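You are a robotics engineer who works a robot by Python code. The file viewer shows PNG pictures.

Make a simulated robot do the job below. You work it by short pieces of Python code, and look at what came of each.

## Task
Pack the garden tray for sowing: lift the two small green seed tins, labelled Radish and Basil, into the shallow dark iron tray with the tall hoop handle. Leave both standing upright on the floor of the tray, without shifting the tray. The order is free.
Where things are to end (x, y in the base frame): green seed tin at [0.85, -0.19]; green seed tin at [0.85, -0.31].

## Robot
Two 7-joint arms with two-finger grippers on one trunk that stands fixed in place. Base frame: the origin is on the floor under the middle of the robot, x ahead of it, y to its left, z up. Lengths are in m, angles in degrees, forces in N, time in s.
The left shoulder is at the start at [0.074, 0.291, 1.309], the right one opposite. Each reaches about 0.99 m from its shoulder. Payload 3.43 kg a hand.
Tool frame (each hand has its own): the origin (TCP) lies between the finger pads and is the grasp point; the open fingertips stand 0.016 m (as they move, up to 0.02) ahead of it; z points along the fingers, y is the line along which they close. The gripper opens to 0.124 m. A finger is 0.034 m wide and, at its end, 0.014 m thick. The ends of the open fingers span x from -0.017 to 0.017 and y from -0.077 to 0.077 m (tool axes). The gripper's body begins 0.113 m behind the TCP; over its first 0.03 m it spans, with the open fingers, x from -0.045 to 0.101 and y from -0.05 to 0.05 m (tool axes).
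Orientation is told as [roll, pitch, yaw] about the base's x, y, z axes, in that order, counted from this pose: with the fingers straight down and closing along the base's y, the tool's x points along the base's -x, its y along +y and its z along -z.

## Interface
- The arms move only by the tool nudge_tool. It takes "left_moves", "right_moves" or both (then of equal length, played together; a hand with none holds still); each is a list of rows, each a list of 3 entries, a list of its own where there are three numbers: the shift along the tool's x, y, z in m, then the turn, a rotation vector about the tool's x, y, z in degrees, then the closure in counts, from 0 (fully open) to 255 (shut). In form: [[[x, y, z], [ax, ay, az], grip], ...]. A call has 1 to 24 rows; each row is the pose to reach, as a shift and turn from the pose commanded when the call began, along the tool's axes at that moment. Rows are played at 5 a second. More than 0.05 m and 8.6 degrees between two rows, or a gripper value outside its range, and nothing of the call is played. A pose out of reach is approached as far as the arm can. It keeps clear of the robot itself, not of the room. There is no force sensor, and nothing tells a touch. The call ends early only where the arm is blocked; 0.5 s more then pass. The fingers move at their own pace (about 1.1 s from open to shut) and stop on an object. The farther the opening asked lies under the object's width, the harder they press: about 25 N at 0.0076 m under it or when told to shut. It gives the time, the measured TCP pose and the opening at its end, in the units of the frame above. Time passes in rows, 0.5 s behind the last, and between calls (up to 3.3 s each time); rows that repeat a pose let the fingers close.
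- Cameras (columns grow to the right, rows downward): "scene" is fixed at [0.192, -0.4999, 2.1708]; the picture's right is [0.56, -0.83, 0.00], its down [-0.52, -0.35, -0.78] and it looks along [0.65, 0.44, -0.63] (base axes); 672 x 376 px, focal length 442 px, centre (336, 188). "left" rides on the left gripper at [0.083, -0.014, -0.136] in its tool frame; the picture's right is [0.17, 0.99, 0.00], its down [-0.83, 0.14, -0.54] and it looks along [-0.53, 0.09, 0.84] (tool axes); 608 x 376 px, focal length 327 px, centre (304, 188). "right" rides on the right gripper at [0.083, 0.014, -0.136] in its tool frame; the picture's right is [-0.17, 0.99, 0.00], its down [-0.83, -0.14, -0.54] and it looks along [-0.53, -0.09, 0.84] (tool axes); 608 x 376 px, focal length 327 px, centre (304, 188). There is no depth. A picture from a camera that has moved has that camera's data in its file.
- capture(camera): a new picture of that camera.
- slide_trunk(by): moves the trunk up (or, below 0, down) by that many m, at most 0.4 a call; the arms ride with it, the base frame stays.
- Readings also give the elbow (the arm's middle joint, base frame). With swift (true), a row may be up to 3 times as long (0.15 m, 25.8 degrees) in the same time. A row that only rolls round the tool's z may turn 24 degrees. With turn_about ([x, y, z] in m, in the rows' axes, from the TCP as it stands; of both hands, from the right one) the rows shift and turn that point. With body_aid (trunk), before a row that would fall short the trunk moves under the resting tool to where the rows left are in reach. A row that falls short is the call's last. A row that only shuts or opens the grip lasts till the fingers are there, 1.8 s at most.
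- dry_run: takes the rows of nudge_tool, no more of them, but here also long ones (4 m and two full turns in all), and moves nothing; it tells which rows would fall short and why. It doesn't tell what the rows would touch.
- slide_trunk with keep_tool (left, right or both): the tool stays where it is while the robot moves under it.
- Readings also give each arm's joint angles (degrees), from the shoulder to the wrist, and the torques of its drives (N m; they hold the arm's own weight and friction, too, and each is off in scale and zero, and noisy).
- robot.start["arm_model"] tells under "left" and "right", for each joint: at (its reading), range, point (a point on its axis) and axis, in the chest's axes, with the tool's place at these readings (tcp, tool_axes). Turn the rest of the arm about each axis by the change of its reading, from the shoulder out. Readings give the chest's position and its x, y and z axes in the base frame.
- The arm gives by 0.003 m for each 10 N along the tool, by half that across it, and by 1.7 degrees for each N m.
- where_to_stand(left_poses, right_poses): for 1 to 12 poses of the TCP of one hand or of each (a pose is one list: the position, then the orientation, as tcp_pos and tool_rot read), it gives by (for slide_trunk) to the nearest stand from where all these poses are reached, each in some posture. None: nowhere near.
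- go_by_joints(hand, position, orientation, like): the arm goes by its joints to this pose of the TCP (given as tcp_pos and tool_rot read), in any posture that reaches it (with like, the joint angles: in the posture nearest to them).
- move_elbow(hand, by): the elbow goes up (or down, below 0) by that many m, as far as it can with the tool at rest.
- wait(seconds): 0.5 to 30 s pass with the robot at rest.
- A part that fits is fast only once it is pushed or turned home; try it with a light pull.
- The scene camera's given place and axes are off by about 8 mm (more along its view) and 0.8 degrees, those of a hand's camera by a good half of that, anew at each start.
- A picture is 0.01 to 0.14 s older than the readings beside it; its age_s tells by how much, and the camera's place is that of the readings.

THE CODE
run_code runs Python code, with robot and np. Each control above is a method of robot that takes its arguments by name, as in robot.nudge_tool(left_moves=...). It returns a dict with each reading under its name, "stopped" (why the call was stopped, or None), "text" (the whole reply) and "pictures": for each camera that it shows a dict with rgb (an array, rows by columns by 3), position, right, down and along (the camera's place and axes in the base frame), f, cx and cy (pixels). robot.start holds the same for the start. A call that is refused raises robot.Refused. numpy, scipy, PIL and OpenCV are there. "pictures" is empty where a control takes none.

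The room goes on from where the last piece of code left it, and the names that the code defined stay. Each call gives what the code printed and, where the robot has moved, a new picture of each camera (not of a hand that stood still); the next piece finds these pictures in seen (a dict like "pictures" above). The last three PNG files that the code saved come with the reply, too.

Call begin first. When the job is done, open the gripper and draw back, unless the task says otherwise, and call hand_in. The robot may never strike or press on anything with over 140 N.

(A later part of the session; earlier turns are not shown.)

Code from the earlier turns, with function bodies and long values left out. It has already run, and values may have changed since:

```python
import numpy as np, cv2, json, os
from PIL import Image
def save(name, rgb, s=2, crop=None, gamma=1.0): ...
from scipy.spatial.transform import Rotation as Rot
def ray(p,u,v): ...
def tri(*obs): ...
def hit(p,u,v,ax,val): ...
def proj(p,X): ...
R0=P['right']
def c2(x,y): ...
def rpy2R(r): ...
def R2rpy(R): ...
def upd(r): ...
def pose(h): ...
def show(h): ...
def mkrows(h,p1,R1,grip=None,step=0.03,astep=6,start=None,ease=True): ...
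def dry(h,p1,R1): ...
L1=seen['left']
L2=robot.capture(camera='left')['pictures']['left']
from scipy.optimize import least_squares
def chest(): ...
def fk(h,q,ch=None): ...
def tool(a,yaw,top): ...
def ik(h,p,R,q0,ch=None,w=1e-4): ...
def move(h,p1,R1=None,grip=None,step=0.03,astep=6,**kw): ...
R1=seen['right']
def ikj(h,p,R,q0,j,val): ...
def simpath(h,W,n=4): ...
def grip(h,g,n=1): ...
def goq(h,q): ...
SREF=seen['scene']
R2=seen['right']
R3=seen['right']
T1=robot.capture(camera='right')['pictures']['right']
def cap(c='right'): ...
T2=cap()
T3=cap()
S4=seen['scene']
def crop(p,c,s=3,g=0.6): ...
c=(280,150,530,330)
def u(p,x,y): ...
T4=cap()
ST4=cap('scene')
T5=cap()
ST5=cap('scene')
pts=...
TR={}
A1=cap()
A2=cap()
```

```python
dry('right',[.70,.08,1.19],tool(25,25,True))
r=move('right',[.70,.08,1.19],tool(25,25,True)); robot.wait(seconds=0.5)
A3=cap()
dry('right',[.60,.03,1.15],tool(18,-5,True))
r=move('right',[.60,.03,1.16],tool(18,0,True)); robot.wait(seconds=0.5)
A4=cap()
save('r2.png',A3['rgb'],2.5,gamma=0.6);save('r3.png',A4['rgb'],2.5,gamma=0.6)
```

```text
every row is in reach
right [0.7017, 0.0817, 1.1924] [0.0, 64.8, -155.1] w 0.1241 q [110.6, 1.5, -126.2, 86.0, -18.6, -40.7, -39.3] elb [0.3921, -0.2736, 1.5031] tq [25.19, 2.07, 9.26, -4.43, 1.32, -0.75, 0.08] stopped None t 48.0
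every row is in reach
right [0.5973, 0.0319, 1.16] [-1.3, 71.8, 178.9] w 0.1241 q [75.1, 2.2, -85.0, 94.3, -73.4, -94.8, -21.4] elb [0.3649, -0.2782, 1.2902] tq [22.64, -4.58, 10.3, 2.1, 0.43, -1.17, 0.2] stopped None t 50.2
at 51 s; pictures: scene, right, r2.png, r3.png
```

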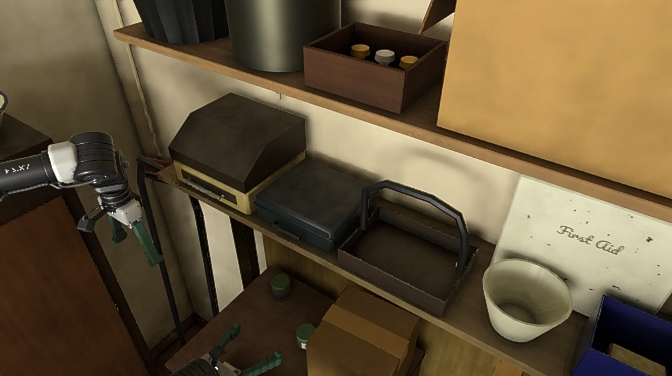

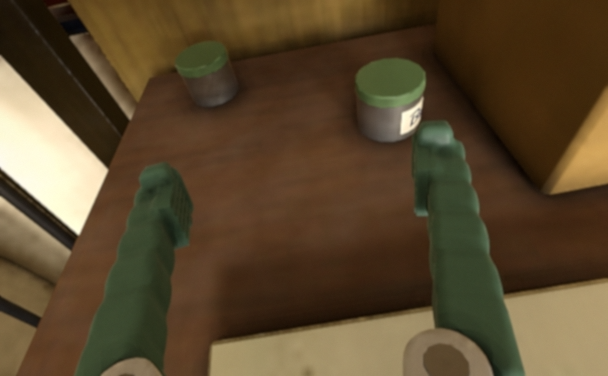

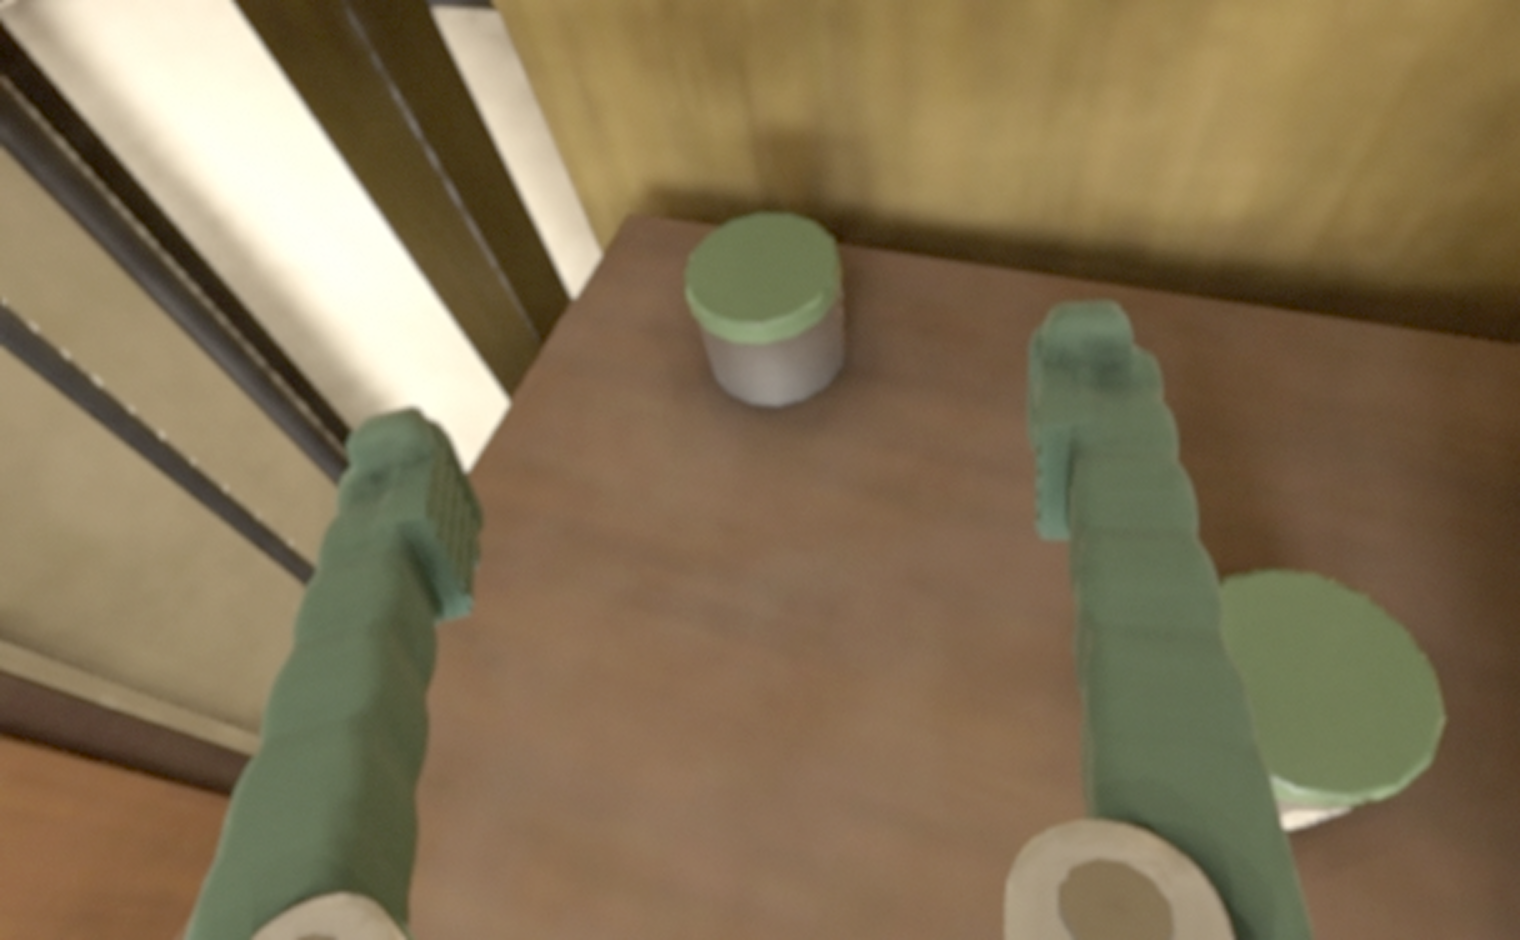

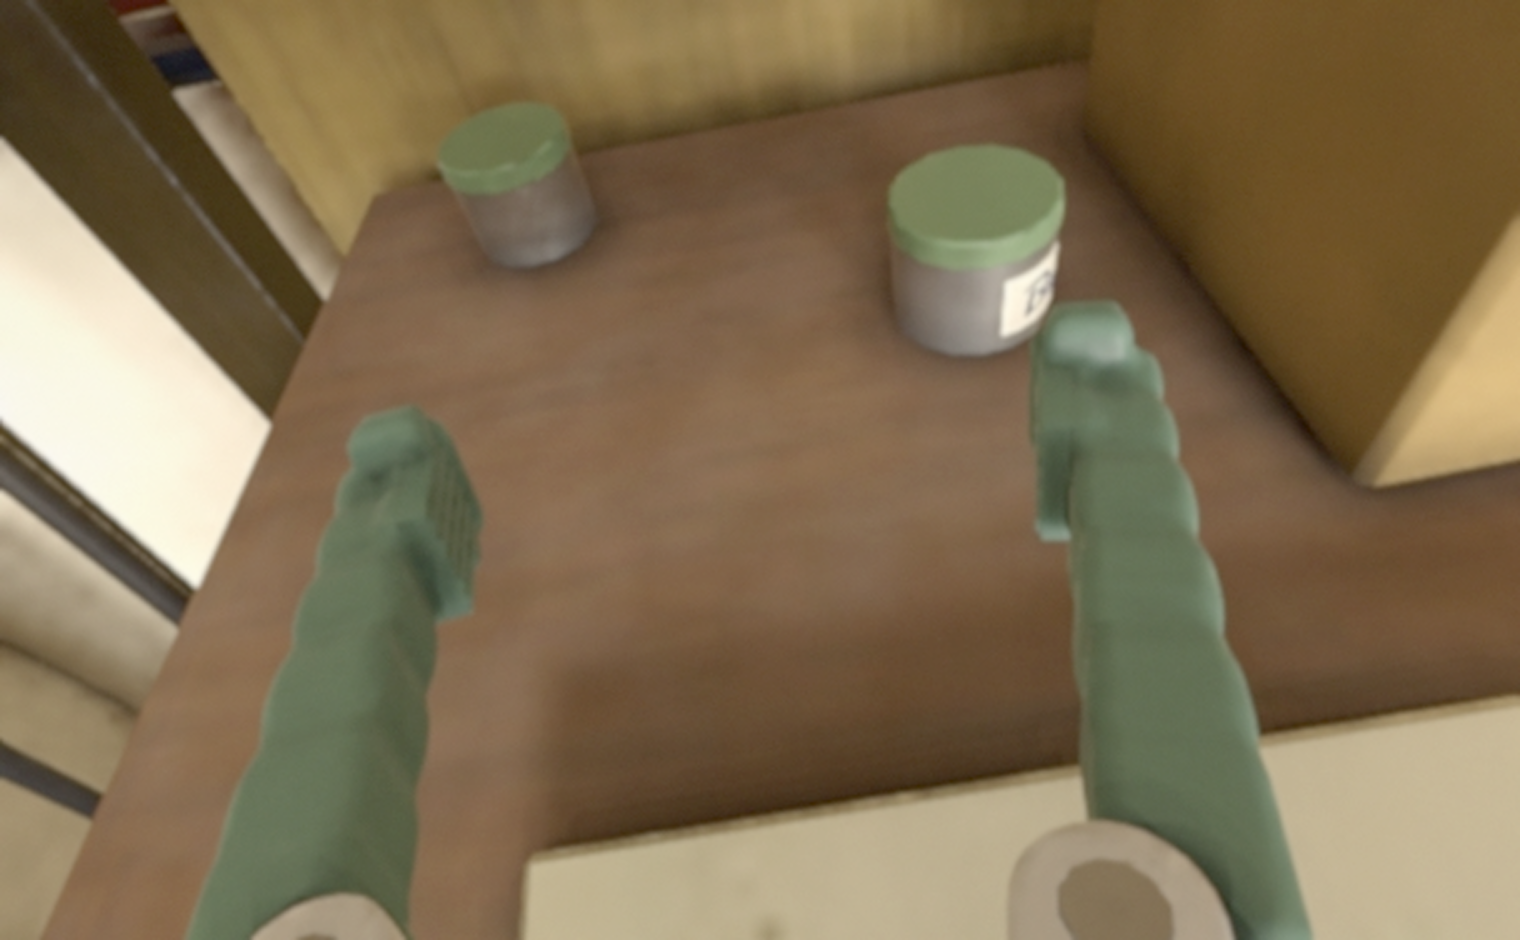

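```python
V=dict(R0=R0,R1=R1,R2=R2,R3=R3,T1=T1,T2=T2,T3=T3,T4=T4,T5=T5,A1=A1,A2=A2,A3=A3,A4=A4)
k=2.5
F=dict(
cabBL=dict(A1=(505,457),A2=(341,229),A3=(629,215),A4=(377,196)),
labLL=dict(A2=(864,452),A4=(1003,338),A1=(867,663)),
labTL=dict(A2=(860,418),A4=(1003,282)),
tapetip=dict(A2=(1141,100),A1=(1014,530)),
tapeLB=dict(A1=(999,377),T4=(650,655),T1=(654,651)),
boxTBL=dict(A1=(975,270),T4=(672,549),T1=(674,548)),
boxTBR=dict(A1=(1399,205),T4=(1003,528),T1=(1004,524)),
cabFR=dict(R0=(683,213),R1=(786,249),R3=(423.5*k,281*k)),
plBR=dict(R0=(800,432),R1=(1031,137),R3=(412*k,197*k),A1=(1433,907)),
plBL=dict(A2=(434,902),A4=(530,860),R2=(112*k,139*k),R3=(161*k,158.5*k)),
casec=dict(T1=(500,362),T2=(255,686),T3=(697,672),T4=(497,368)),
caseh=dict(T1=(332,445),T2=(92,767),T3=(492,790),T4=(326,451)),
radio=dict(T1=(222,110),T2=(97,403),T3=(235,355),T4=(219,114),T5=(190,368)),
fa1=dict(T2=(1080,96),T5=(1192,73)),
FLt=dict(T4=(553,388),T5=(459,645),T3=(764,686)),
FLb=dict(T4=(592,470),T5=(502,710),T3=(784,756)),
hLf=dict(T4=(624,262),T5=(537,517),T3=(773,511)),
hRf=dict(T4=(1188,213),T5=(1002,476),T3=(1356,417)),
h1o=dict(T5=(433,316),T3=(696,262)),h2o=dict(T5=(515,196),T3=(851,86)),h4o=dict(T5=(949,162),T3=(1448,12)),
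BRt=dict(T4=(1155,101),T3=(1255,283)),BRf=dict(T4=(1138,188),T3=(1240,352)),
)
def lidcontour(p,seed):
    im=cv2.resize(p['rgb'],None,fx=4,fy=4,interpolation=cv2.INTER_CUBIC).astype(float)
    im=cv2.GaussianBlur(im,(0,0),1.5)
    g=(im[...,1]-im[...,0])/(im.sum(2)/3+10)
    x,y=int(seed[0]*4),int(seed[1]*4)
    gi=np.median(g[y-8:y+8,x-8:x+8]); w=g[max(0,y-220):y+220,max(0,x-220):x+220]; go=np.median(w[w<0])
    m=(g>(0.6*gi+0.4*go)).astype(np.uint8)
    n,lab=cv2.connectedComponents(m);mm=(lab==lab[y,x]).astype(np.uint8)
    cs,_=cv2.findContours(mm,cv2.RETR_EXTERNAL,cv2.CHAIN_APPROX_NONE);c=max(cs,key=len)[:,0,:]
    return (c[::max(1,len(c)//30)]+0.5)/4
LID={'A':dict(A1=(857,594),A2=(842,336),A4=(976,194),R3=(266*k,53*k)),'B':dict(A1=(595,478),A2=(445,215),A3=(762,268),A4=(503,138))}
CON={t:{v:lidcontour(V[v],np.array(s)/k) for v,s in d.items()} for t,d in LID.items()}
BOT={'A':dict(A2=[(800,445),(845,463),(885,450)],A4=[(915,338),(968,355),(1010,348)],A1=[(835,659),(860,667)]),
     'B':dict(A2=[(445,319),(475,328),(515,313)],A3=[(730,393),(772,406),(820,390)],A4=[(495,261),(522,267),(570,251)],A1=[(590,541),(608,546),(635,533)])}
def adj(p,m,e=None):
    Rc=np.c_[p['right'],p['down'],p['along']];U,_,Vt=np.linalg.svd(Rc);Rc=U@Vt
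    mm=m if e is None else m+e
    R=Rc@Rot.from_rotvec(mm[3:]).as_matrix()
    q=dict(p);q.update(position=np.array(p['position'])+Rc@mm[:3],right=R[:,0],down=R[:,1],along=R[:,2]);return q
def projN(p,X):
    d=X-p['position'];z=d@p['along'];return np.c_[p['cx']+p['f']*(d@p['right'])/z,p['cy']+p['f']*(d@p['down'])/z]
TH=np.linspace(0,2*np.pi,64,endpoint=False)
def circ(x,y,z,r): return np.c_[x+r*np.cos(TH),y+r*np.sin(TH),np.full(64,z)]
DIRS=np.c_[np.cos(np.linspace(0,2*np.pi,120,endpoint=False)),np.sin(np.linspace(0,2*np.pi,120,endpoint=False))]
def sdist(uv,pts):
    h=(uv@DIRS.T).max(0);return (pts@DIRS.T-h).max(1)
vn=list(V);fn=list(F)
x0=np.r_[np.zeros(6),np.zeros(6*len(vn)),np.concatenate([tri(*[(V[v],a/k,b/k) for v,(a,b) in F[f].items()])[0] for f in fn]),[.725,-.035,.82,.136,1.12,.027,.009,1.07]]
def res(x):
    m=x[:6];E=x[6:6+6*len(vn)].reshape(-1,6);X=x[6+6*len(vn):-8].reshape(-1,3);ax,ay,bx,by,zt,rr,tt,zb=x[-8:]
    C={v:adj(V[v],m,E[i]) for i,v in enumerate(vn)}
    out=[m[:3]/0.003,m[3:]/np.radians(0.4),(E[:,:3]/0.0007).ravel(),(E[:,3:]/np.radians(0.15)).ravel()]
    for i,f in enumerate(fn):
        for v,uv in F[f].items(): out.append((projN(C[v],X[i:i+1])[0]-np.array(uv)/k)/0.7)
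    for t,(cx,cy) in (('A',(ax,ay)),('B',(bx,by))):
        M=np.r_[circ(cx,cy,zt,rr),circ(cx,cy,zt-tt,rr)]
        for v,c in CON[t].items(): out.append(sdist(projN(C[v],M),c)/1.0)
        for v,c in BOT[t].items(): out.append(sdist(projN(C[v],circ(cx,cy,zb,rr-0.001)),np.array(c)/k)/0.8)
    return np.concatenate(out)
s=least_squares(res,x0,loss='soft_l1',x_scale=0.001,max_nfev=25)
x=s.x;MNT=x[:6];print('mount',MNT[:3],np.degrees(MNT[3:]),'rms',np.sqrt((s.fun**2).mean()))
print('tins',x[-8:])
sd=np.sqrt(np.diag(np.linalg.inv(s.jac.T@s.jac)));print('sd',sd[:3],np.degrees(sd[3:6]),sd[-8:])
for f,X in zip(fn,x[6+6*len(vn):-8].reshape(-1,3)): print(f,X)
```

```text
mount [ 0.0024 -0.0039 -0.0044] [-0.4088  0.0307 -0.0525] rms 29.240695626453054
tins [ 0.7166 -0.0408  0.818   0.1371  1.1212  0.0278  0.0103  1.0786]
sd [0.0019 0.0022 0.0021] [0.2496 0.2341 0.2071] [0.0027 0.0015 0.004  0.0028 0.005  0.0004 0.0008 0.0056]
cabBL [0.8873 0.2421 1.0645]
labLL [ 0.6823 -0.0423  1.1071]
labTL [ 0.6983 -0.0366  1.1409]
tapetip [ 0.6957 -0.1155  1.225 ]
tapeLB [ 0.7404 -0.1116  1.28  ]
boxTBL [ 0.8116 -0.1106  1.2778]
boxTBR [ 0.8244 -0.3036  1.2782]
cabFR [ 0.4493 -0.3271  1.0778]
plBR [ 0.5577 -0.2878  1.1054]
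plBL [0.5372 0.0535 1.1587]
casec [ 0.7535 -0.101   1.4775]
caseh [ 0.7332 -0.0251  1.4564]
radio [0.9828 0.1498 1.4936]
fa1 [ 0.901  -0.4441  1.614 ]
FLt [ 0.7478 -0.123   1.472 ]
FLb [ 0.747  -0.1233  1.4244]
hLf [ 0.8311 -0.1319  1.4675]
hRf [ 0.8296 -0.3617  1.4701]
h1o [ 0.8364 -0.125   1.582 ]
h2o [ 0.837  -0.1785  1.6265]
h4o [ 0.8367 -0.3408  1.616 ]
BRt [ 0.9249 -0.3695  1.4694]
BRf [ 0.9178 -0.368   1.4311]
at 51 s; pictures: none, as the robot has not moved
```

```python
for f in ('cabBL','labLL','labTL','tapetip','plBL','plBR','tapeLB'):
    print(f,tri(*[(V[v],a/k,b/k) for v,(a,b) in F[f].items()]))
for t in LID:
    print(t,tri(*[(V[v],a/k,b/k) for v,(a,b) in LID[t].items()]))
    for v,c_ in CON[t].items(): print('  ',v,c_.min(0),c_.max(0),hit(V[v],LID[t][v][0]/k,LID[t][v][1]/k,2,1.12))
for v in ('A1','A2','A3','A4'): print(v,{a:b for a,b in V[v].items() if a!='rgb'})
```

```text
cabBL (array([0.8655, 0.2235, 1.0865]), [0.0014, 0.0011, 0.0025, 0.0002])
labLL (array([ 0.6898, -0.0407,  1.0938]), [0.0009, 0.0007, 0.0003])
labTL (array([ 0.6914, -0.0401,  1.1147]), [0.0012, 0.0012])
tapetip (array([ 0.696 , -0.1116,  1.2239]), [0.0, 0.0])
plBL (array([0.5413, 0.0938, 1.1012]), [0.0022, 0.0038, 0.0034, 0.0028])
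plBR (array([ 0.5612, -0.2879,  1.0946]), [0.0056, 0.0075, 0.0073, 0.0038])
tapeLB (array([ 0.7428, -0.1069,  1.2757]), [0.0015, 0.0006, 0.0009])
A (array([ 0.7162, -0.0371,  1.1298]), [0.0008, 0.0004, 0.0015, 0.0003])
   A1 [323.625 220.375] [361.375 264.125] [ 0.7209 -0.0376  1.12  ]
   A2 [307.125 112.375] [366.625 181.875] [ 0.7243 -0.0373  1.12  ]
   A4 [358.125  58.125] [525.875 375.875] [ 0.732  -0.0395  1.12  ]
   R3 [247.125  38.375] [283.375  84.125] [ 0.7209 -0.0339  1.12  ]
B (array([0.8077, 0.1302, 1.1309]), [0.0017, 0.0007, 0.0024, 0.0002])
   A1 [222.125 177.125] [253.125 208.125] [0.8166 0.1335 1.12  ]
   A2 [155.125  70.625] [202.625 110.375] [0.822  0.1379 1.12  ]
   A3 [274.625  85.125] [334.875 138.625] [0.816  0.1376 1.12  ]
   A4 [175.625  41.625] [227.125  78.125] [0.8308 0.1385 1.12  ]
A1 {'position': array([ 0.5044, -0.0516,  1.5476]), 'right': array([ 0.023 , -0.9882, -0.1515]), 'down': array([-0.8139,  0.0695, -0.5769]), 'along': array([ 0.5805,  0.1365, -0.8027]), 'f': 327.0, 'cx': 304.0, 'cy': 188.0, 'age_s': 0.03}
A2 {'position': array([ 0.523 , -0.0387,  1.3521]), 'right': array([-0.013 , -0.9889, -0.1478]), 'down': array([-0.8483,  0.0891, -0.522 ]), 'along': array([ 0.5294,  0.1186, -0.84  ]), 'f': 327.0, 'cx': 304.0, 'cy': 188.0, 'age_s': 0.036}
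A3 {'position': array([0.6277, 0.0329, 1.3258]), 'right': array([ 0.353 , -0.9235, -0.15  ]), 'down': array([-0.8219, -0.2295, -0.5214]), 'along': array([ 0.4471,  0.3074, -0.84  ]), 'f': 327.0, 'cx': 304.0, 'cy': 188.0, 'age_s': 0.022}
A4 {'position': array([0.4951, 0.0176, 1.2807]), 'right': array([-0.0493, -0.9853, -0.1637]), 'down': array([-0.77  ,  0.1419, -0.622 ]), 'along': array([ 0.6361,  0.0953, -0.7657]), 'f': 327.0, 'cx': 304.0, 'cy': 188.0, 'age_s': 0.015}
at 51 s; pictures: none, as the robot has not moved
```

```python
del CON['A']['A4']
x0[-8:]=[.716,-.037,.808,.130,1.13,.027,.009,1.085]
s=least_squares(res,x0,x_scale=0.001,max_nfev=25)
s=least_squares(res,s.x,loss='soft_l1',x_scale=0.001,max_nfev=25)
x=s.x;MNT=x[:6];print('mount',MNT[:3],np.degrees(MNT[3:]),'rms',np.sqrt((s.fun**2).mean()),np.abs(s.fun).max())
print('tins',x[-8:]);TIN=x[-8:].copy()
sd=np.sqrt(np.diag(np.linalg.inv(s.jac.T@s.jac)));print('sd',sd[:3],np.degrees(sd[3:6]),sd[-8:])
FX=dict(zip(fn,x[6+6*len(vn):-8].reshape(-1,3)))
for f,X in FX.items(): print(f,X)
# finger features in tool frame
def toolcam(p,h='right'):
    tp,tR=pose(h);q=dict(p);q.update(position=tR.T@(p['position']-tp),right=tR.T@p['right'],down=tR.T@p['down'],along=tR.T@p['along']);return q
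upd(robot.wait(seconds=0.5));cur=cap()
for m in (np.zeros(6),MNT):
    tc=toolcam(adj(cur,m));print(tc['position'])
    print(' pad rear low',hit(tc,472/k,610/k,1,-0.062),hit(tc,1038/k,535/k,1,0.062))
    print(' pad rear top',hit(tc,428/k,516/k,1,-0.062),hit(tc,1040/k,428/k,1,0.062))
    print(' TCP px',proj(tc,[0,0,0]))
```

```text
mount [ 0.0041 -0.0008 -0.0096] [-0.0223 -0.1678  0.1162] rms 1.9262584209656457 15.725463594005191
tins [ 0.7121 -0.0409  0.8075  0.1289  1.136   0.0265  0.0098  1.0918]
sd [0.0016 0.0014 0.0016] [0.18   0.1772 0.1571] [0.0015 0.0011 0.0021 0.0014 0.0021 0.0002 0.0005 0.0023]
cabBL [0.8672 0.2234 1.0905]
labLL [ 0.6873 -0.0453  1.0976]
labTL [ 0.6893 -0.0449  1.1186]
tapetip [ 0.6909 -0.1156  1.2323]
tapeLB [ 0.7376 -0.1116  1.2827]
boxTBL [ 0.8088 -0.1106  1.2804]
boxTBR [ 0.8246 -0.3042  1.2773]
cabFR [ 0.4491 -0.3269  1.0753]
plBR [ 0.5594 -0.2872  1.1049]
plBL [0.5396 0.0923 1.1056]
casec [ 0.7487 -0.1026  1.4813]
caseh [ 0.7285 -0.0269  1.4607]
radio [0.9748 0.145  1.5012]
fa1 [ 0.8945 -0.4453  1.6167]
FLt [ 0.7434 -0.1242  1.4752]
FLb [ 0.7428 -0.1243  1.4278]
hLf [ 0.8263 -0.1333  1.4715]
hRf [ 0.8249 -0.3627  1.4728]
h1o [ 0.8312 -0.1266  1.5855]
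h2o [ 0.8316 -0.1803  1.6296]
h4o [ 0.8311 -0.3425  1.6185]
BRt [ 0.9203 -0.3707  1.4726]
BRf [ 0.913  -0.3688  1.4345]
[ 0.0834  0.0134 -0.135 ]
 pad rear low [-0.0173 -0.062  -0.0123] [-0.0519  0.062   0.0307]
 pad rear top [ 0.0061 -0.062  -0.0121] [-0.0204  0.062   0.0308]
 TCP px [305.3904 184.872 ]
[ 0.0885  0.0185 -0.1427]
 pad rear low [-0.0179 -0.062  -0.0128] [-0.0347  0.062   0.0081]
 pad rear top [ 0.0067 -0.062  -0.0124] [-0.0058  0.062   0.0078]
 TCP px [298.3227 186.4653]
at 51 s; pictures: scene
```

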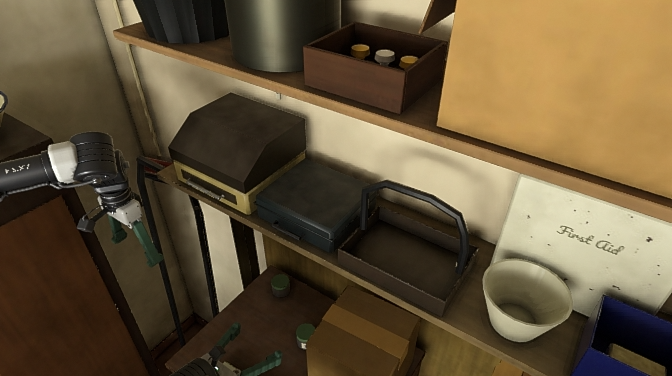

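```python
save('f1.png',cur['rgb'],8,crop=(110,140,230,270),gamma=0.55)
save('f2.png',cur['rgb'],8,crop=(380,105,500,235),gamma=0.55)
Image.fromarray(np.hstack([np.array(Image.open('f1.png')),np.array(Image.open('f2.png'))])).save('f.png');os.remove('f1.png');os.remove('f2.png')
E=x[6:6+6*len(vn)].reshape(-1,6);C={v:adj(V[v],MNT,E[i]) for i,v in enumerate(vn)}
for f in fn:
    print(f,{v:(projN(C[v],FX[f][None])[0]-np.array(uv)/k).round(1).tolist() for v,uv in F[f].items()})
for i,v in enumerate(vn): print(v,(E[i,:3]*1000).round(1),np.degrees(E[i,3:]).round(2))
ax,ay,bx,by,zt,rr,tt,zb=TIN
for t,(cx,cy) in (('A',(ax,ay)),('B',(bx,by))):
    M=np.r_[circ(cx,cy,zt,rr),circ(cx,cy,zt-tt,rr)]
    for v,c_ in CON[t].items(): print(t,v,np.abs(sdist(projN(C[v],M),c_)).max().round(1))
    for v,c_ in BOT[t].items(): print(t,v,'bot',sdist(projN(C[v],circ(cx,cy,zb,rr-0.001)),np.array(c_)/k).round(1))
```

```text
cabBL {'A1': [-0.4, -0.2], 'A2': [0.1, 0.1], 'A3': [0.4, 0.2], 'A4': [-0.3, -0.1]}
labLL {'A2': [-0.1, 0.7], 'A4': [-0.3, -0.3], 'A1': [1.2, -0.2]}
labTL {'A2': [-0.1, -0.1], 'A4': [0.1, 0.1]}
tapetip {'A2': [-0.1, -0.1], 'A1': [0.3, 0.1]}
tapeLB {'A1': [-0.2, -0.3], 'T4': [0.3, 0.3], 'T1': [-0.1, 0.1]}
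boxTBL {'A1': [-0.3, -0.5], 'T4': [0.0, 1.0], 'T1': [0.3, -0.1]}
boxTBR {'A1': [0.2, 0.4], 'T4': [-0.3, -0.3], 'T1': [0.1, -0.1]}
cabFR {'R0': [-0.2, 0.2], 'R1': [-0.9, 0.4], 'R3': [-0.4, -1.1]}
plBR {'R0': [0.2, -0.2], 'R1': [0.5, -0.3], 'R3': [1.8, 0.2], 'A1': [-0.1, 0.4]}
plBL {'A2': [0.3, 0.0], 'A4': [-0.1, 0.0], 'R2': [-0.1, 0.0], 'R3': [-0.1, -0.1]}
casec {'T1': [1.0, -0.1], 'T2': [-0.2, -0.0], 'T3': [-0.5, 0.6], 'T4': [0.1, -0.4]}
caseh {'T1': [-0.4, 0.3], 'T2': [0.0, -0.0], 'T3': [0.2, -0.3], 'T4': [-0.0, 0.1]}
radio {'T1': [-0.2, 0.0], 'T2': [0.2, 0.2], 'T3': [0.1, 0.1], 'T4': [-0.3, -0.1], 'T5': [0.3, -0.1]}
fa1 {'T2': [0.0, -0.1], 'T5': [-0.0, 0.1]}
FLt {'T4': [-0.0, -0.9], 'T5': [0.6, 0.0], 'T3': [-0.3, 0.7]}
FLb {'T4': [0.1, 0.4], 'T5': [-0.4, 0.1], 'T3': [0.2, -0.4]}
hLf {'T4': [0.3, 0.4], 'T5': [-0.6, -0.1], 'T3': [0.1, -0.3]}
hRf {'T4': [-0.4, 0.4], 'T5': [0.1, -0.1], 'T3': [0.3, -0.4]}
h1o {'T5': [0.0, -0.2], 'T3': [0.0, 0.2]}
h2o {'T5': [0.0, 0.1], 'T3': [-0.0, -0.1]}
h4o {'T5': [0.0, 0.3], 'T3': [-0.0, -0.2]}
BRt {'T4': [-0.0, 0.0], 'T3': [0.0, -0.0]}
BRf {'T4': [0.4, -1.1], 'T3': [-0.4, 2.2]}
R0 [-0. -0.  0.] [ 0.    0.   -0.02]
R1 [-0.1  0.  -0.2] [ 0.   -0.02 -0.01]
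R2 [-0.1  0.  -0.1] [-0.01 -0.04 -0.01]
R3 [ 0.2 -0.   0.3] [-0.04  0.07 -0.02]
T1 [ 0.4  0.1 -0.1] [-0.03  0.07 -0.05]
T2 [-0.  -0.1 -0.1] [ 0.01  0.03 -0.03]
T3 [-0.3  0.2 -0. ] [-0.07 -0.02 -0.02]
T4 [ 0.2 -0.1 -0.1] [ 0.01 -0.01 -0.05]
T5 [0.  0.2 0.2] [-0.05  0.01  0.1 ]
A1 [-0.1 -0.3 -0.1] [ 0.08 -0.05  0.07]
A2 [-0.1 -0.3  0.1] [ 0.03 -0.08 -0.02]
A3 [-0.  -0.4 -0.1] [0.08 0.01 0.01]
A4 [ 0.1  0.5 -0.2] [-0.01 -0.    0.09]
A A1 6.7
A A2 15.7
A R3 7.5
A A2 bot [-0.9 -0.8 -1.6]
A A4 bot [-0.4 -0.1 -0.1]
A A1 bot [-0.2 -0.3]
B A1 1.3
B A2 1.7
B A3 1.4
B A4 1.3
B A2 bot [-0.1  0.3  0.3]
B A3 bot [0.4 0.8 0.7]
B A4 bot [-0.1  0.3 -0. ]
B A1 bot [-0.2  0.4 -0.1]
at 51 s; pictures: f.png
```

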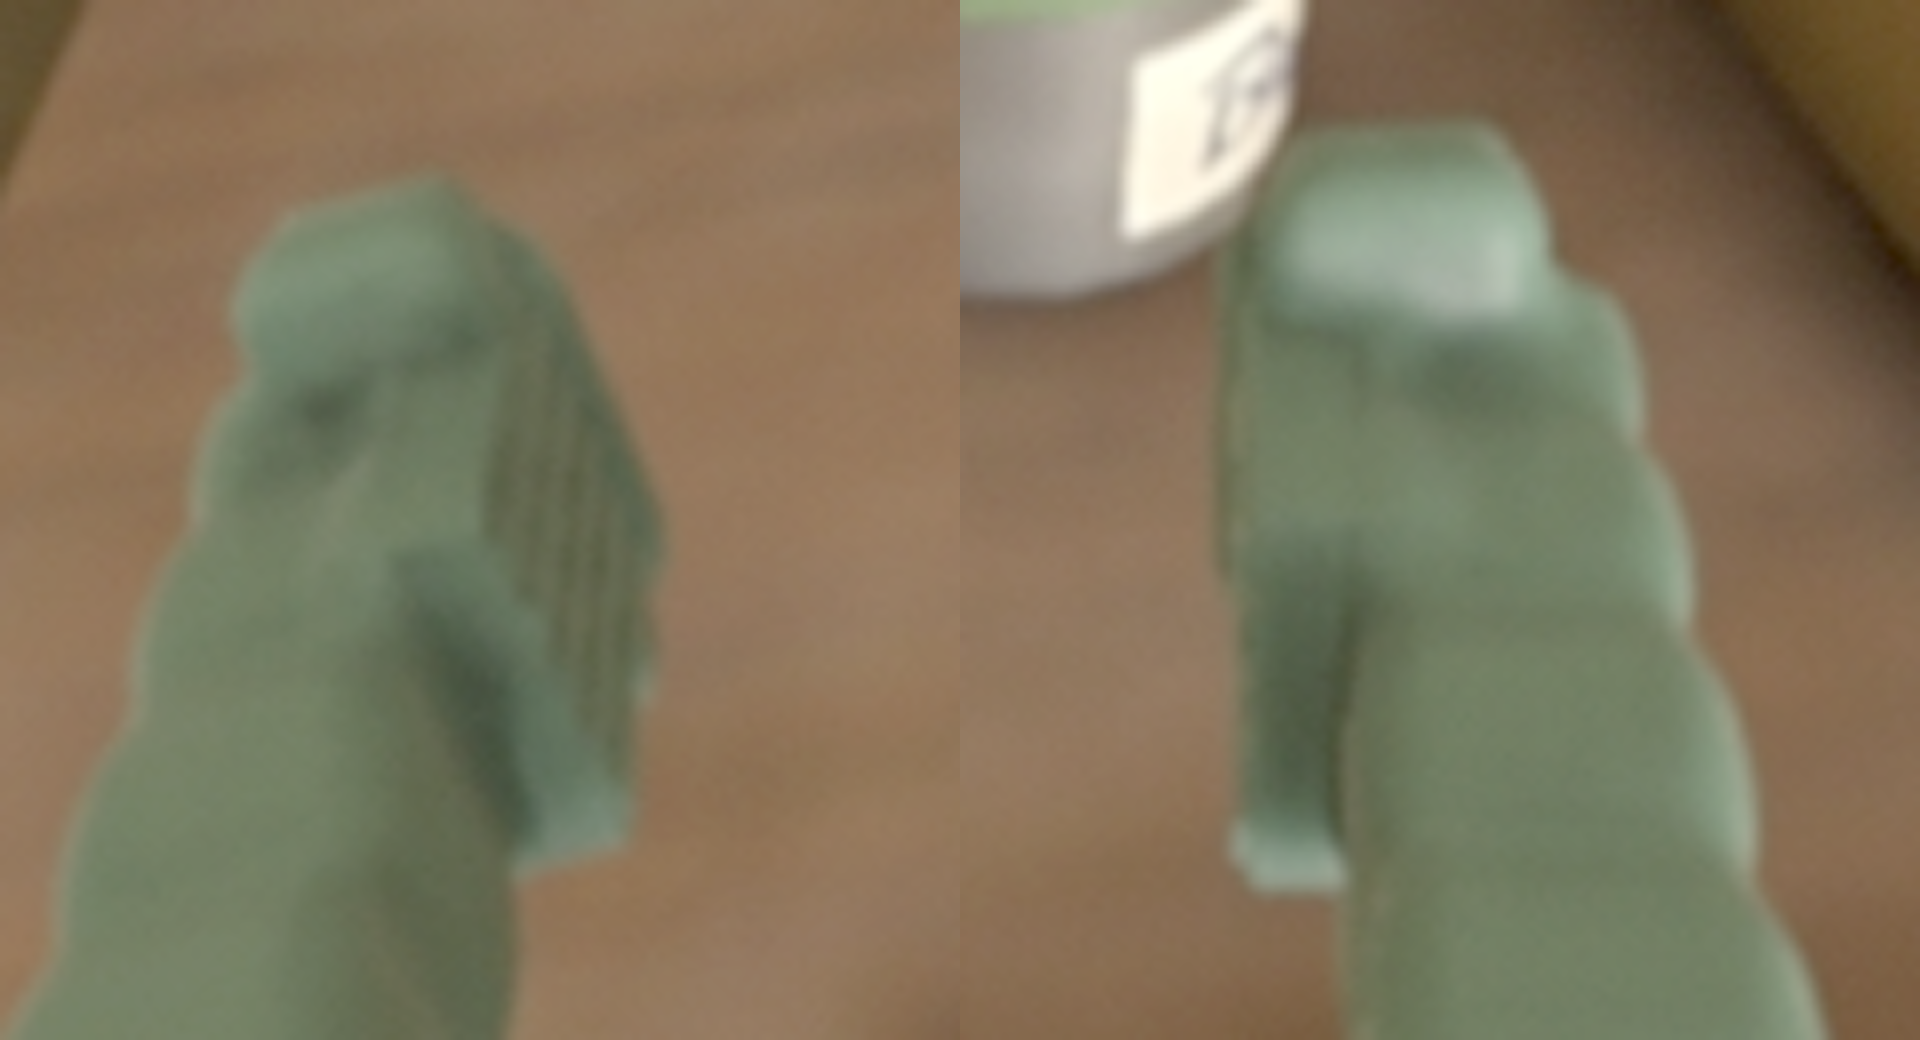

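```python
grip('right',255);G255=cap()
grip('right',140);G140=cap()
grip('right',120)
grip('right',85);G85=cap()
Image.fromarray(np.hstack([crop(G255,(200,120,420,376),4,0.55),crop(G140,(180,120,440,376),4,0.55)])).save('f.png')
```

```text
grip 255 0.0 None
grip 140 0.0557 None
grip 120 0.0653 None
grip 85 0.0821 None
at 55 s; pictures: scene, right, f.png
```

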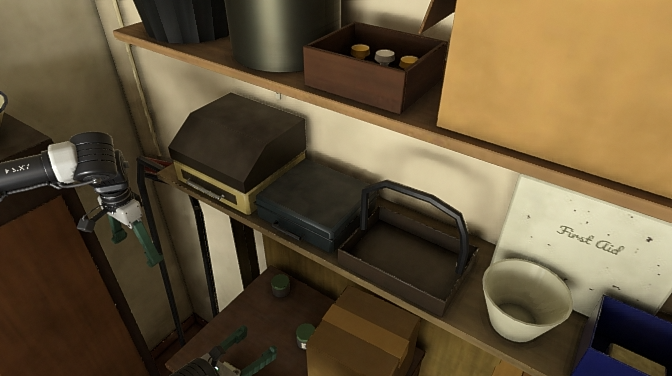

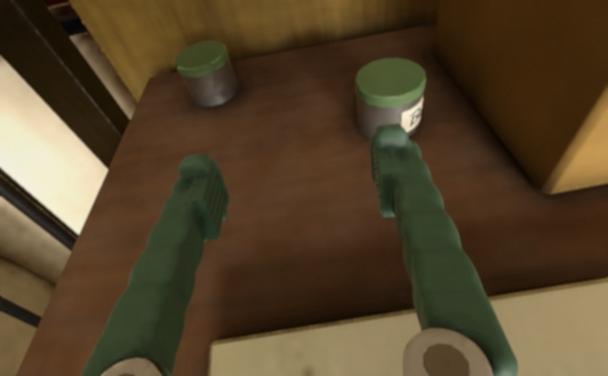

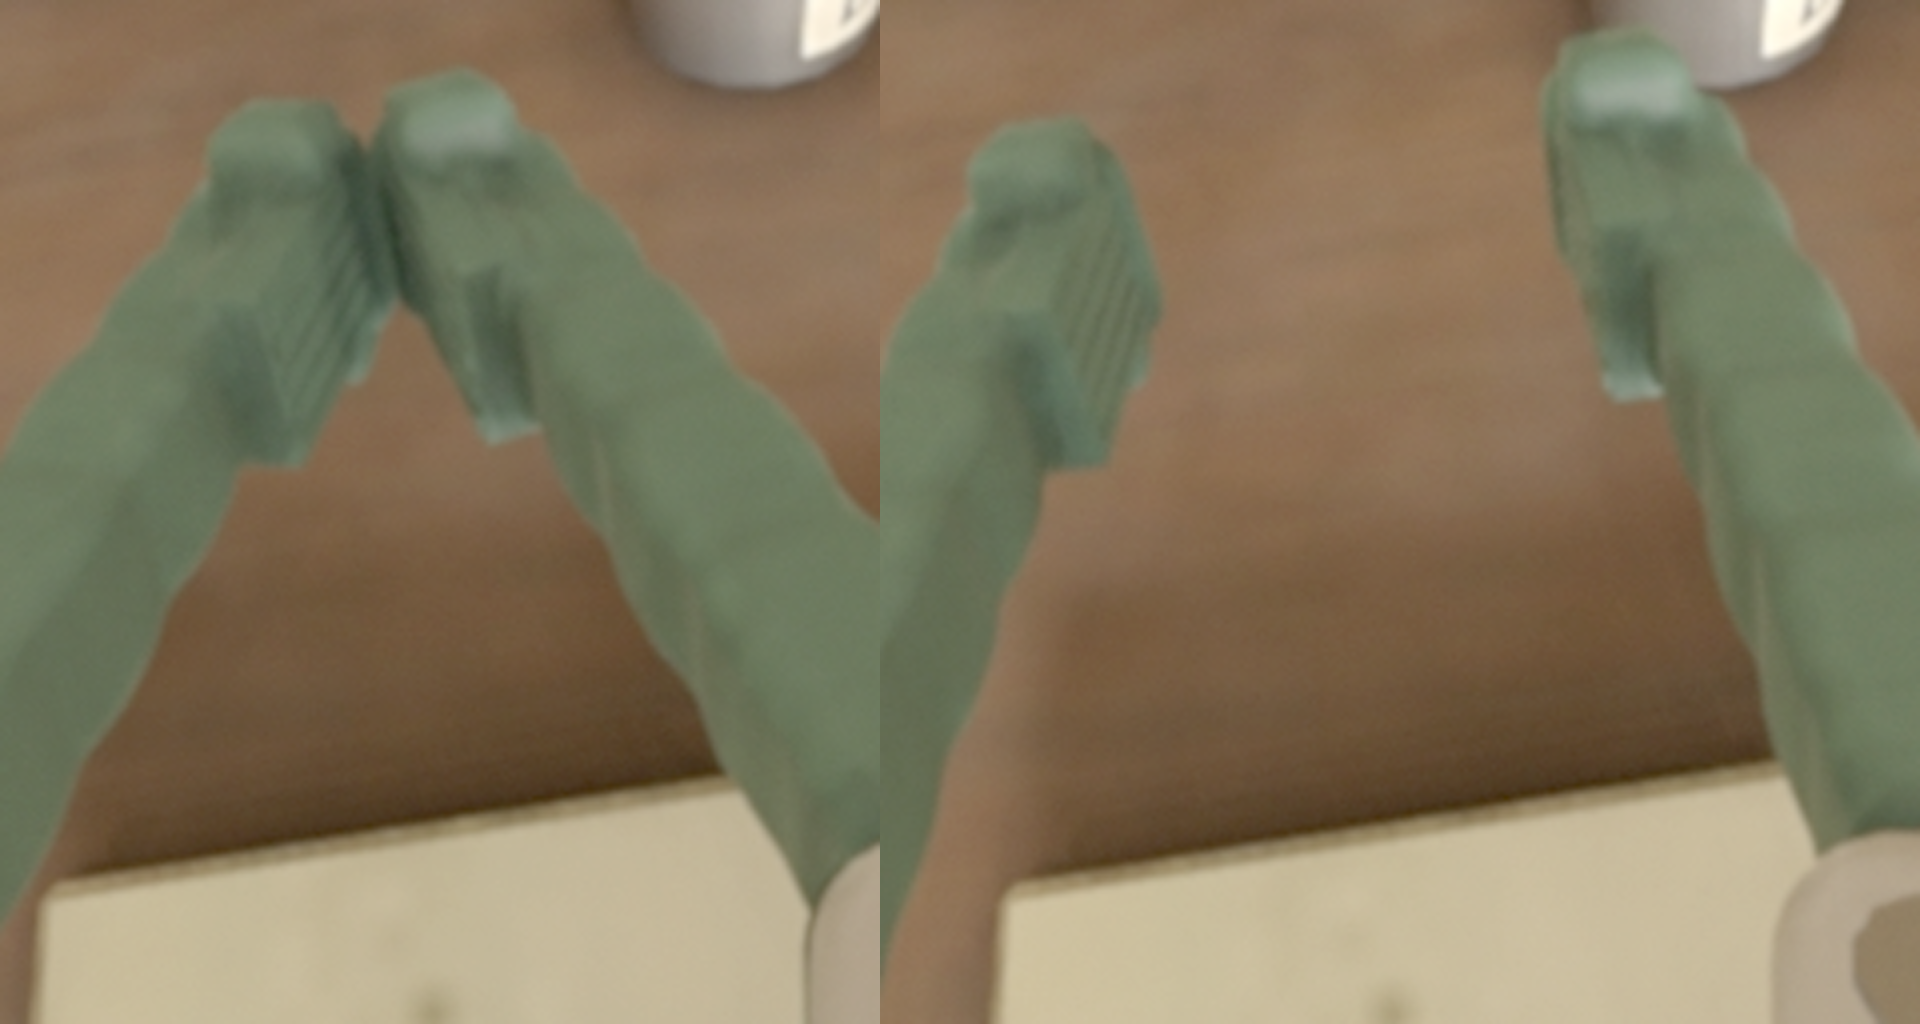

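```python
for v in list(CON['A']):
    M=np.r_[circ(ax,ay,zt,rr),circ(ax,ay,zt-tt,rr)]
    d_=sdist(projN(C[v],M),CON['A'][v]);CON['A'][v]=CON['A'][v][np.abs(d_)<2.0];print(v,len(CON['A'][v]))
TC0=toolcam(cap())
print(TC0['position'],TC0['along'])
TC0.update(position=np.array([0.083,0.014,-0.136]))
def res2(x):
    tc=adj(TC0,x[:6]);a=hit(tc,292,157.5,2,0.018);b=hit(tc,299.5,194.5,2,0.018)
    return np.r_[res(x),a[1]/0.0005,b[1]/0.0005,(a[0]+b[0])/2/0.0015]
s=least_squares(res2,x,loss='soft_l1',x_scale=0.001,max_nfev=25)
x=s.x;MNT=x[:6];print('mount',MNT[:3],np.degrees(MNT[3:]),'rms',np.sqrt((s.fun**2).mean()),np.abs(s.fun).max(),s.fun[-3:])
print('tins',x[-8:]);TIN=x[-8:].copy()
sd=np.sqrt(np.diag(np.linalg.inv(s.jac.T@s.jac)));print('sd',sd[:3],np.degrees(sd[3:6]),sd[-8:])
FX=dict(zip(fn,x[6+6*len(vn):-8].reshape(-1,3)))
for f,X in FX.items(): print(f,X)
tc=adj(TC0,MNT);print(hit(tc,292,157.5,2,0.018),hit(tc,299.5,194.5,2,0.018),proj(tc,[0,0,0]))
```

```text
A1 27
A2 21
R3 29
[ 0.0835  0.0138 -0.1359] [-0.5311 -0.0901  0.8424]
mount [ 0.0063 -0.0016 -0.0085] [-0.0957 -0.2834  0.1134] rms 0.6074795970800941 3.4155502812839718 [-0.1015 -0.6258 -3.4156]
tins [ 0.7133 -0.0419  0.8076  0.1273  1.1356  0.0264  0.0094  1.0913]
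sd [0.0007 0.0014 0.0015] [0.1785 0.1663 0.1576] [0.0015 0.0008 0.002  0.0011 0.002  0.0002 0.0005 0.0022]
cabBL [0.867  0.2217 1.0905]
labLL [ 0.6877 -0.0465  1.0977]
labTL [ 0.6894 -0.0461  1.1188]
tapetip [ 0.6921 -0.1172  1.231 ]
tapeLB [ 0.7382 -0.1129  1.2822]
boxTBL [ 0.8093 -0.1118  1.2799]
boxTBR [ 0.8257 -0.3053  1.2761]
cabFR [ 0.4502 -0.3267  1.076 ]
plBR [ 0.5599 -0.2872  1.1062]
plBL [0.5401 0.0897 1.107 ]
casec [ 0.7495 -0.1042  1.4808]
caseh [ 0.7291 -0.0286  1.4604]
radio [0.9756 0.1441 1.5005]
fa1 [ 0.8967 -0.447   1.6155]
FLt [ 0.7442 -0.1258  1.4747]
FLb [ 0.7436 -0.1259  1.4273]
hLf [ 0.8271 -0.1347  1.4708]
hRf [ 0.8262 -0.364   1.4719]
h1o [ 0.832  -0.1283  1.5849]
h2o [ 0.8326 -0.1819  1.629 ]
h4o [ 0.8325 -0.344   1.6176]
BRt [ 0.9215 -0.3719  1.4715]
BRf [ 0.9141 -0.3699  1.4335]
[ 0.0073 -0.0001  0.018 ] [-0.0175 -0.0003  0.018 ] [293.528  186.0211]
at 55 s; pictures: none, as the robot has not moved
```

```python
for q in [(1690,65),(1740,140),(1790,235),(1855,345)]: print('R finger outer',hit(tc,180+(q[0]-880)/4,120+q[1]/4,0,0.013))
for q in [(968,180),(940,255),(885,335)]: print('L finger outer',hit(tc,180+(q[0]-880)/4,120+q[1]/4,0,0.013))
grip('right',105)
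RG=tool(32,0,True)
gA=np.array([TIN[0],TIN[1],TIN[7]+0.031])
pre=gA-0.075*RG[:,2]
dry('right',pre,RG)
r=move('right',pre,RG,step=0.02,astep=4)
r=upd(robot.move_elbow(hand='right',by=0.08));show('right')
r=move('right',pre,RG)
def overlay(p,items,name,s=3,cropb=None,g=0.6):
    pc=adj(p,MNT);im=(255*(p['rgb']/255.)**g).astype(np.uint8);im=cv2.resize(im,None,fx=s,fy=s,interpolation=cv2.INTER_CUBIC)
    for X,col in items:
        for a,b in projN(pc,np.atleast_2d(X)): cv2.circle(im,(int(a*s),int(b*s)),1,col,-1)
    if cropb: im=im[cropb[1]*s:cropb[3]*s,cropb[0]*s:cropb[2]*s]
    Image.fromarray(im).save(name)
def tinm(x,y,zb): return [(circ(x,y,zb+0.0443,0.0264),(255,0,0)),(circ(x,y,zb,0.0255),(0,0,255))]
PA=cap();overlay(PA,tinm(TIN[0],TIN[1],TIN[7]),'o.png')
```

```text
R finger outer [0.013  0.049  0.0151]
R finger outer [ 0.013   0.0504 -0.0067]
R finger outer [ 0.013   0.0506 -0.028 ]
R finger outer [ 0.013   0.0514 -0.0473]
L finger outer [ 0.013  -0.0487  0.0139]
L finger outer [ 0.013  -0.0468 -0.0058]
L finger outer [ 0.013  -0.0483 -0.0225]
grip 105 0.0733 None
every row is in reach
right [0.6487, -0.0436, 1.1615] [0.1, 58.1, 179.9] w 0.0733 q [75.3, 12.5, -71.8, 95.0, -71.7, -77.2, -36.8] elb [0.3664, -0.3455, 1.2973] tq [23.26, -1.87, 10.25, 2.7, 0.72, -0.9, 0.23] stopped None t 57.3
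right [0.6488, -0.0432, 1.1615] [0.0, 58.5, 179.7] w 0.0733 q [87.1, 11.3, -87.7, 94.4, -74.8, -68.5, -18.7] elb [0.3879, -0.3349, 1.3665] tq [23.54, -2.07, 10.78, 0.05, 0.43, -0.96, 0.12] stopped None t 58.3
right [0.6502, -0.0427, 1.1621] [-0.2, 57.7, -179.9] w 0.0733 q [87.4, 11.5, -87.3, 94.3, -74.2, -67.2, -19.8] elb [0.3871, -0.3348, 1.3646] tq [24.46, -1.25, 11.2, 0.73, 0.59, -0.89, 0.12] stopped None t 59.0
at 59 s; pictures: scene, right, o.png
```

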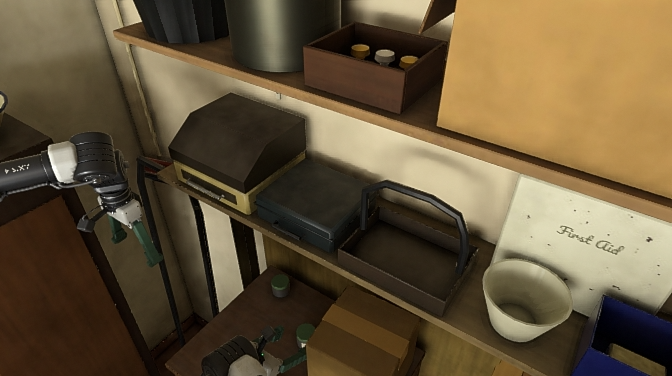

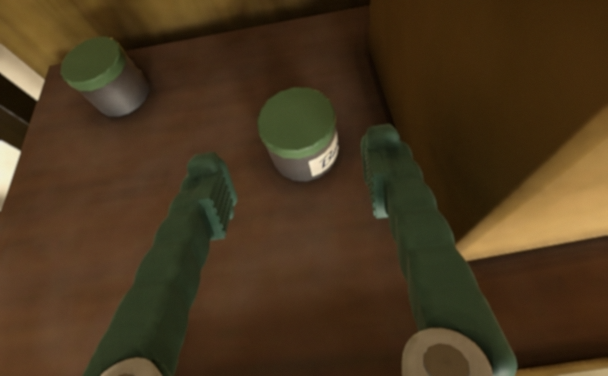

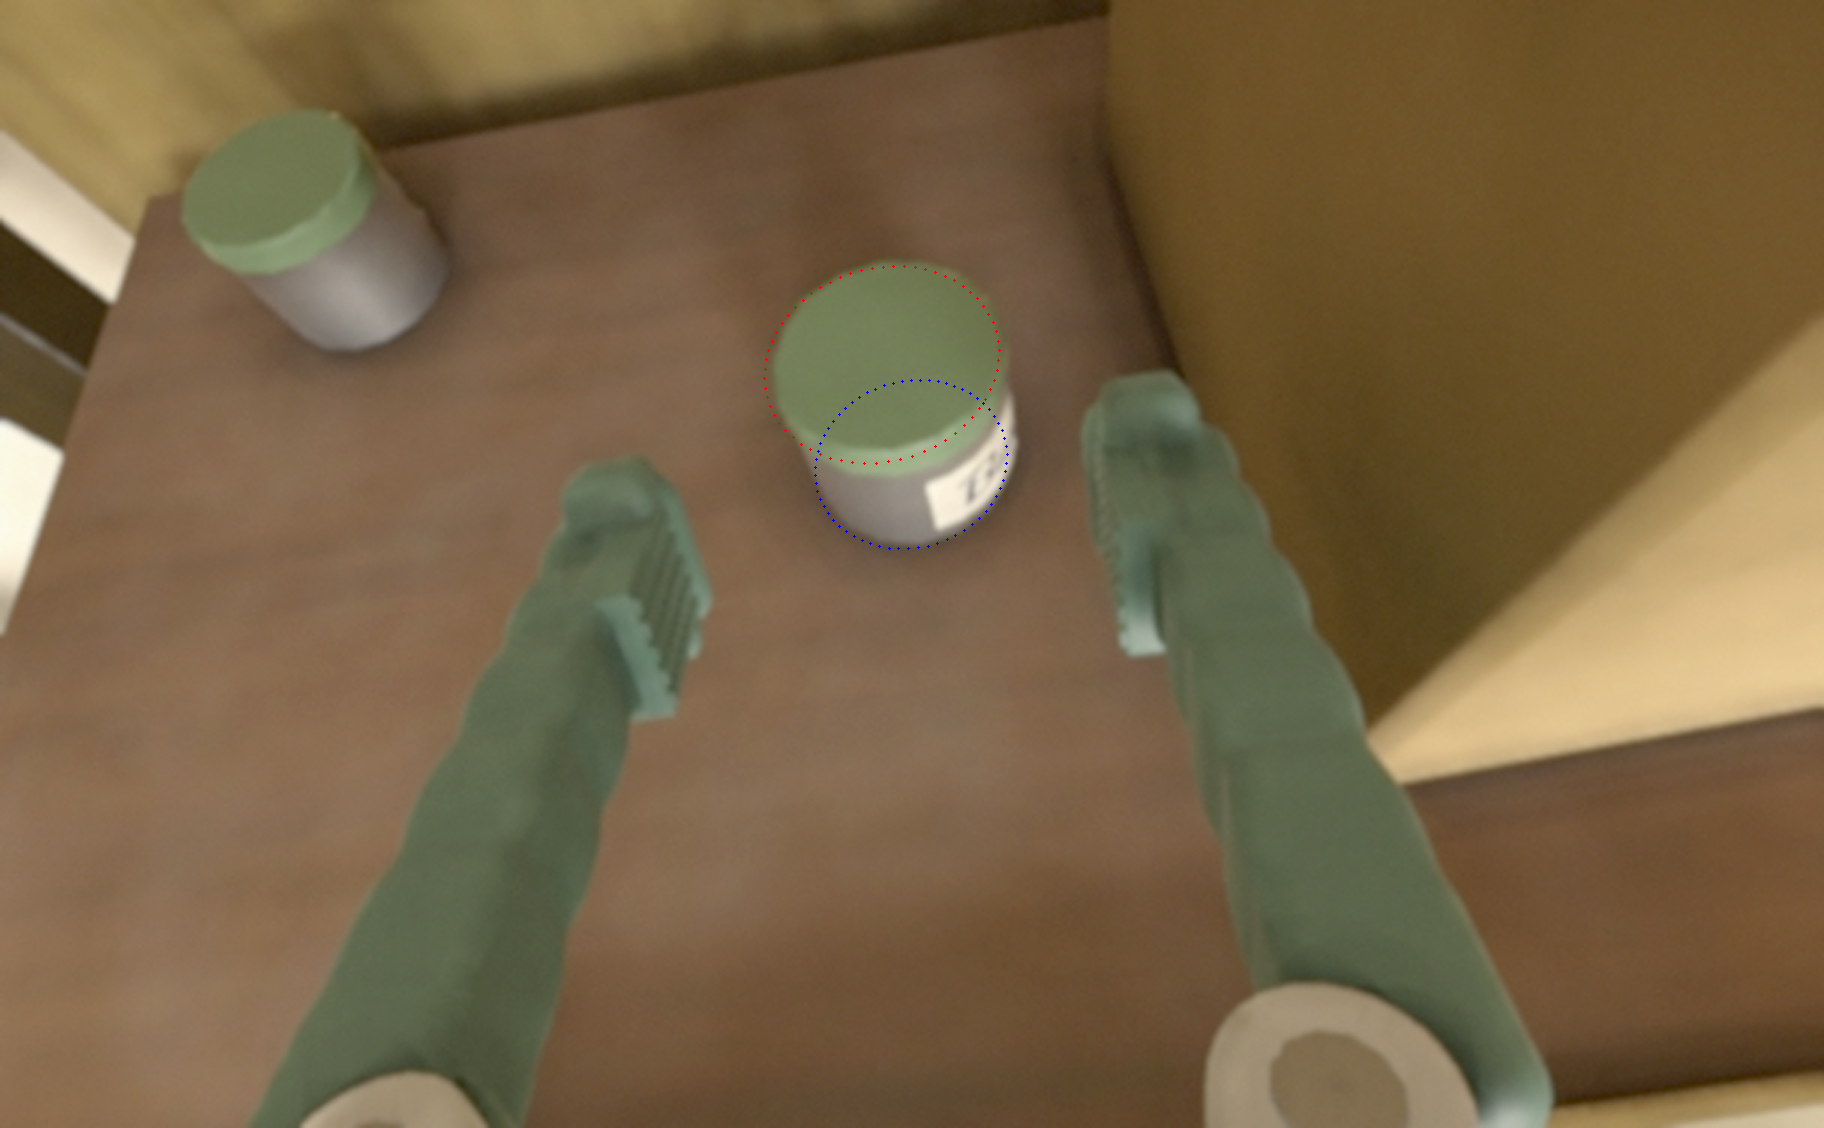

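```python
print('open tips',hit(tc,453.1,134.4,0,0.013),hit(tc,139,178.8,0,0.013))
gA=np.array([TIN[0]+0.0015,TIN[1]-0.0018,TIN[7]+0.031])
r=move('right',gA+[0,0,0.002],RG,step=0.012,astep=4)
r=move('right',gA,RG)
PA2=cap();overlay(PA2,tinm(gA[0],gA[1],TIN[7]),'o.png')
```

```text
open tips [0.013  0.0809 0.0052] [ 0.013  -0.0829  0.0089]
right [0.7154, -0.0409, 1.1244] [0.9, 57.9, -179.2] w 0.0733 q [90.7, 10.2, -99.8, 81.4, -46.9, -58.4, -37.7] elb [0.3902, -0.3273, 1.3832] tq [26.13, -0.74, 10.66, -1.28, 1.05, -0.9, 0.17] stopped None t 61.1
right [0.7159, -0.0455, 1.1209] [-0.2, 58.0, 179.7] w 0.0733 q [90.7, 11.1, -100.4, 82.4, -45.5, -58.5, -37.7] elb [0.3915, -0.3374, 1.3846] tq [26.54, -1.77, 10.44, -0.67, 1.09, -0.79, 0.13] stopped None t 61.7
at 62 s; pictures: scene, right, o.png
```

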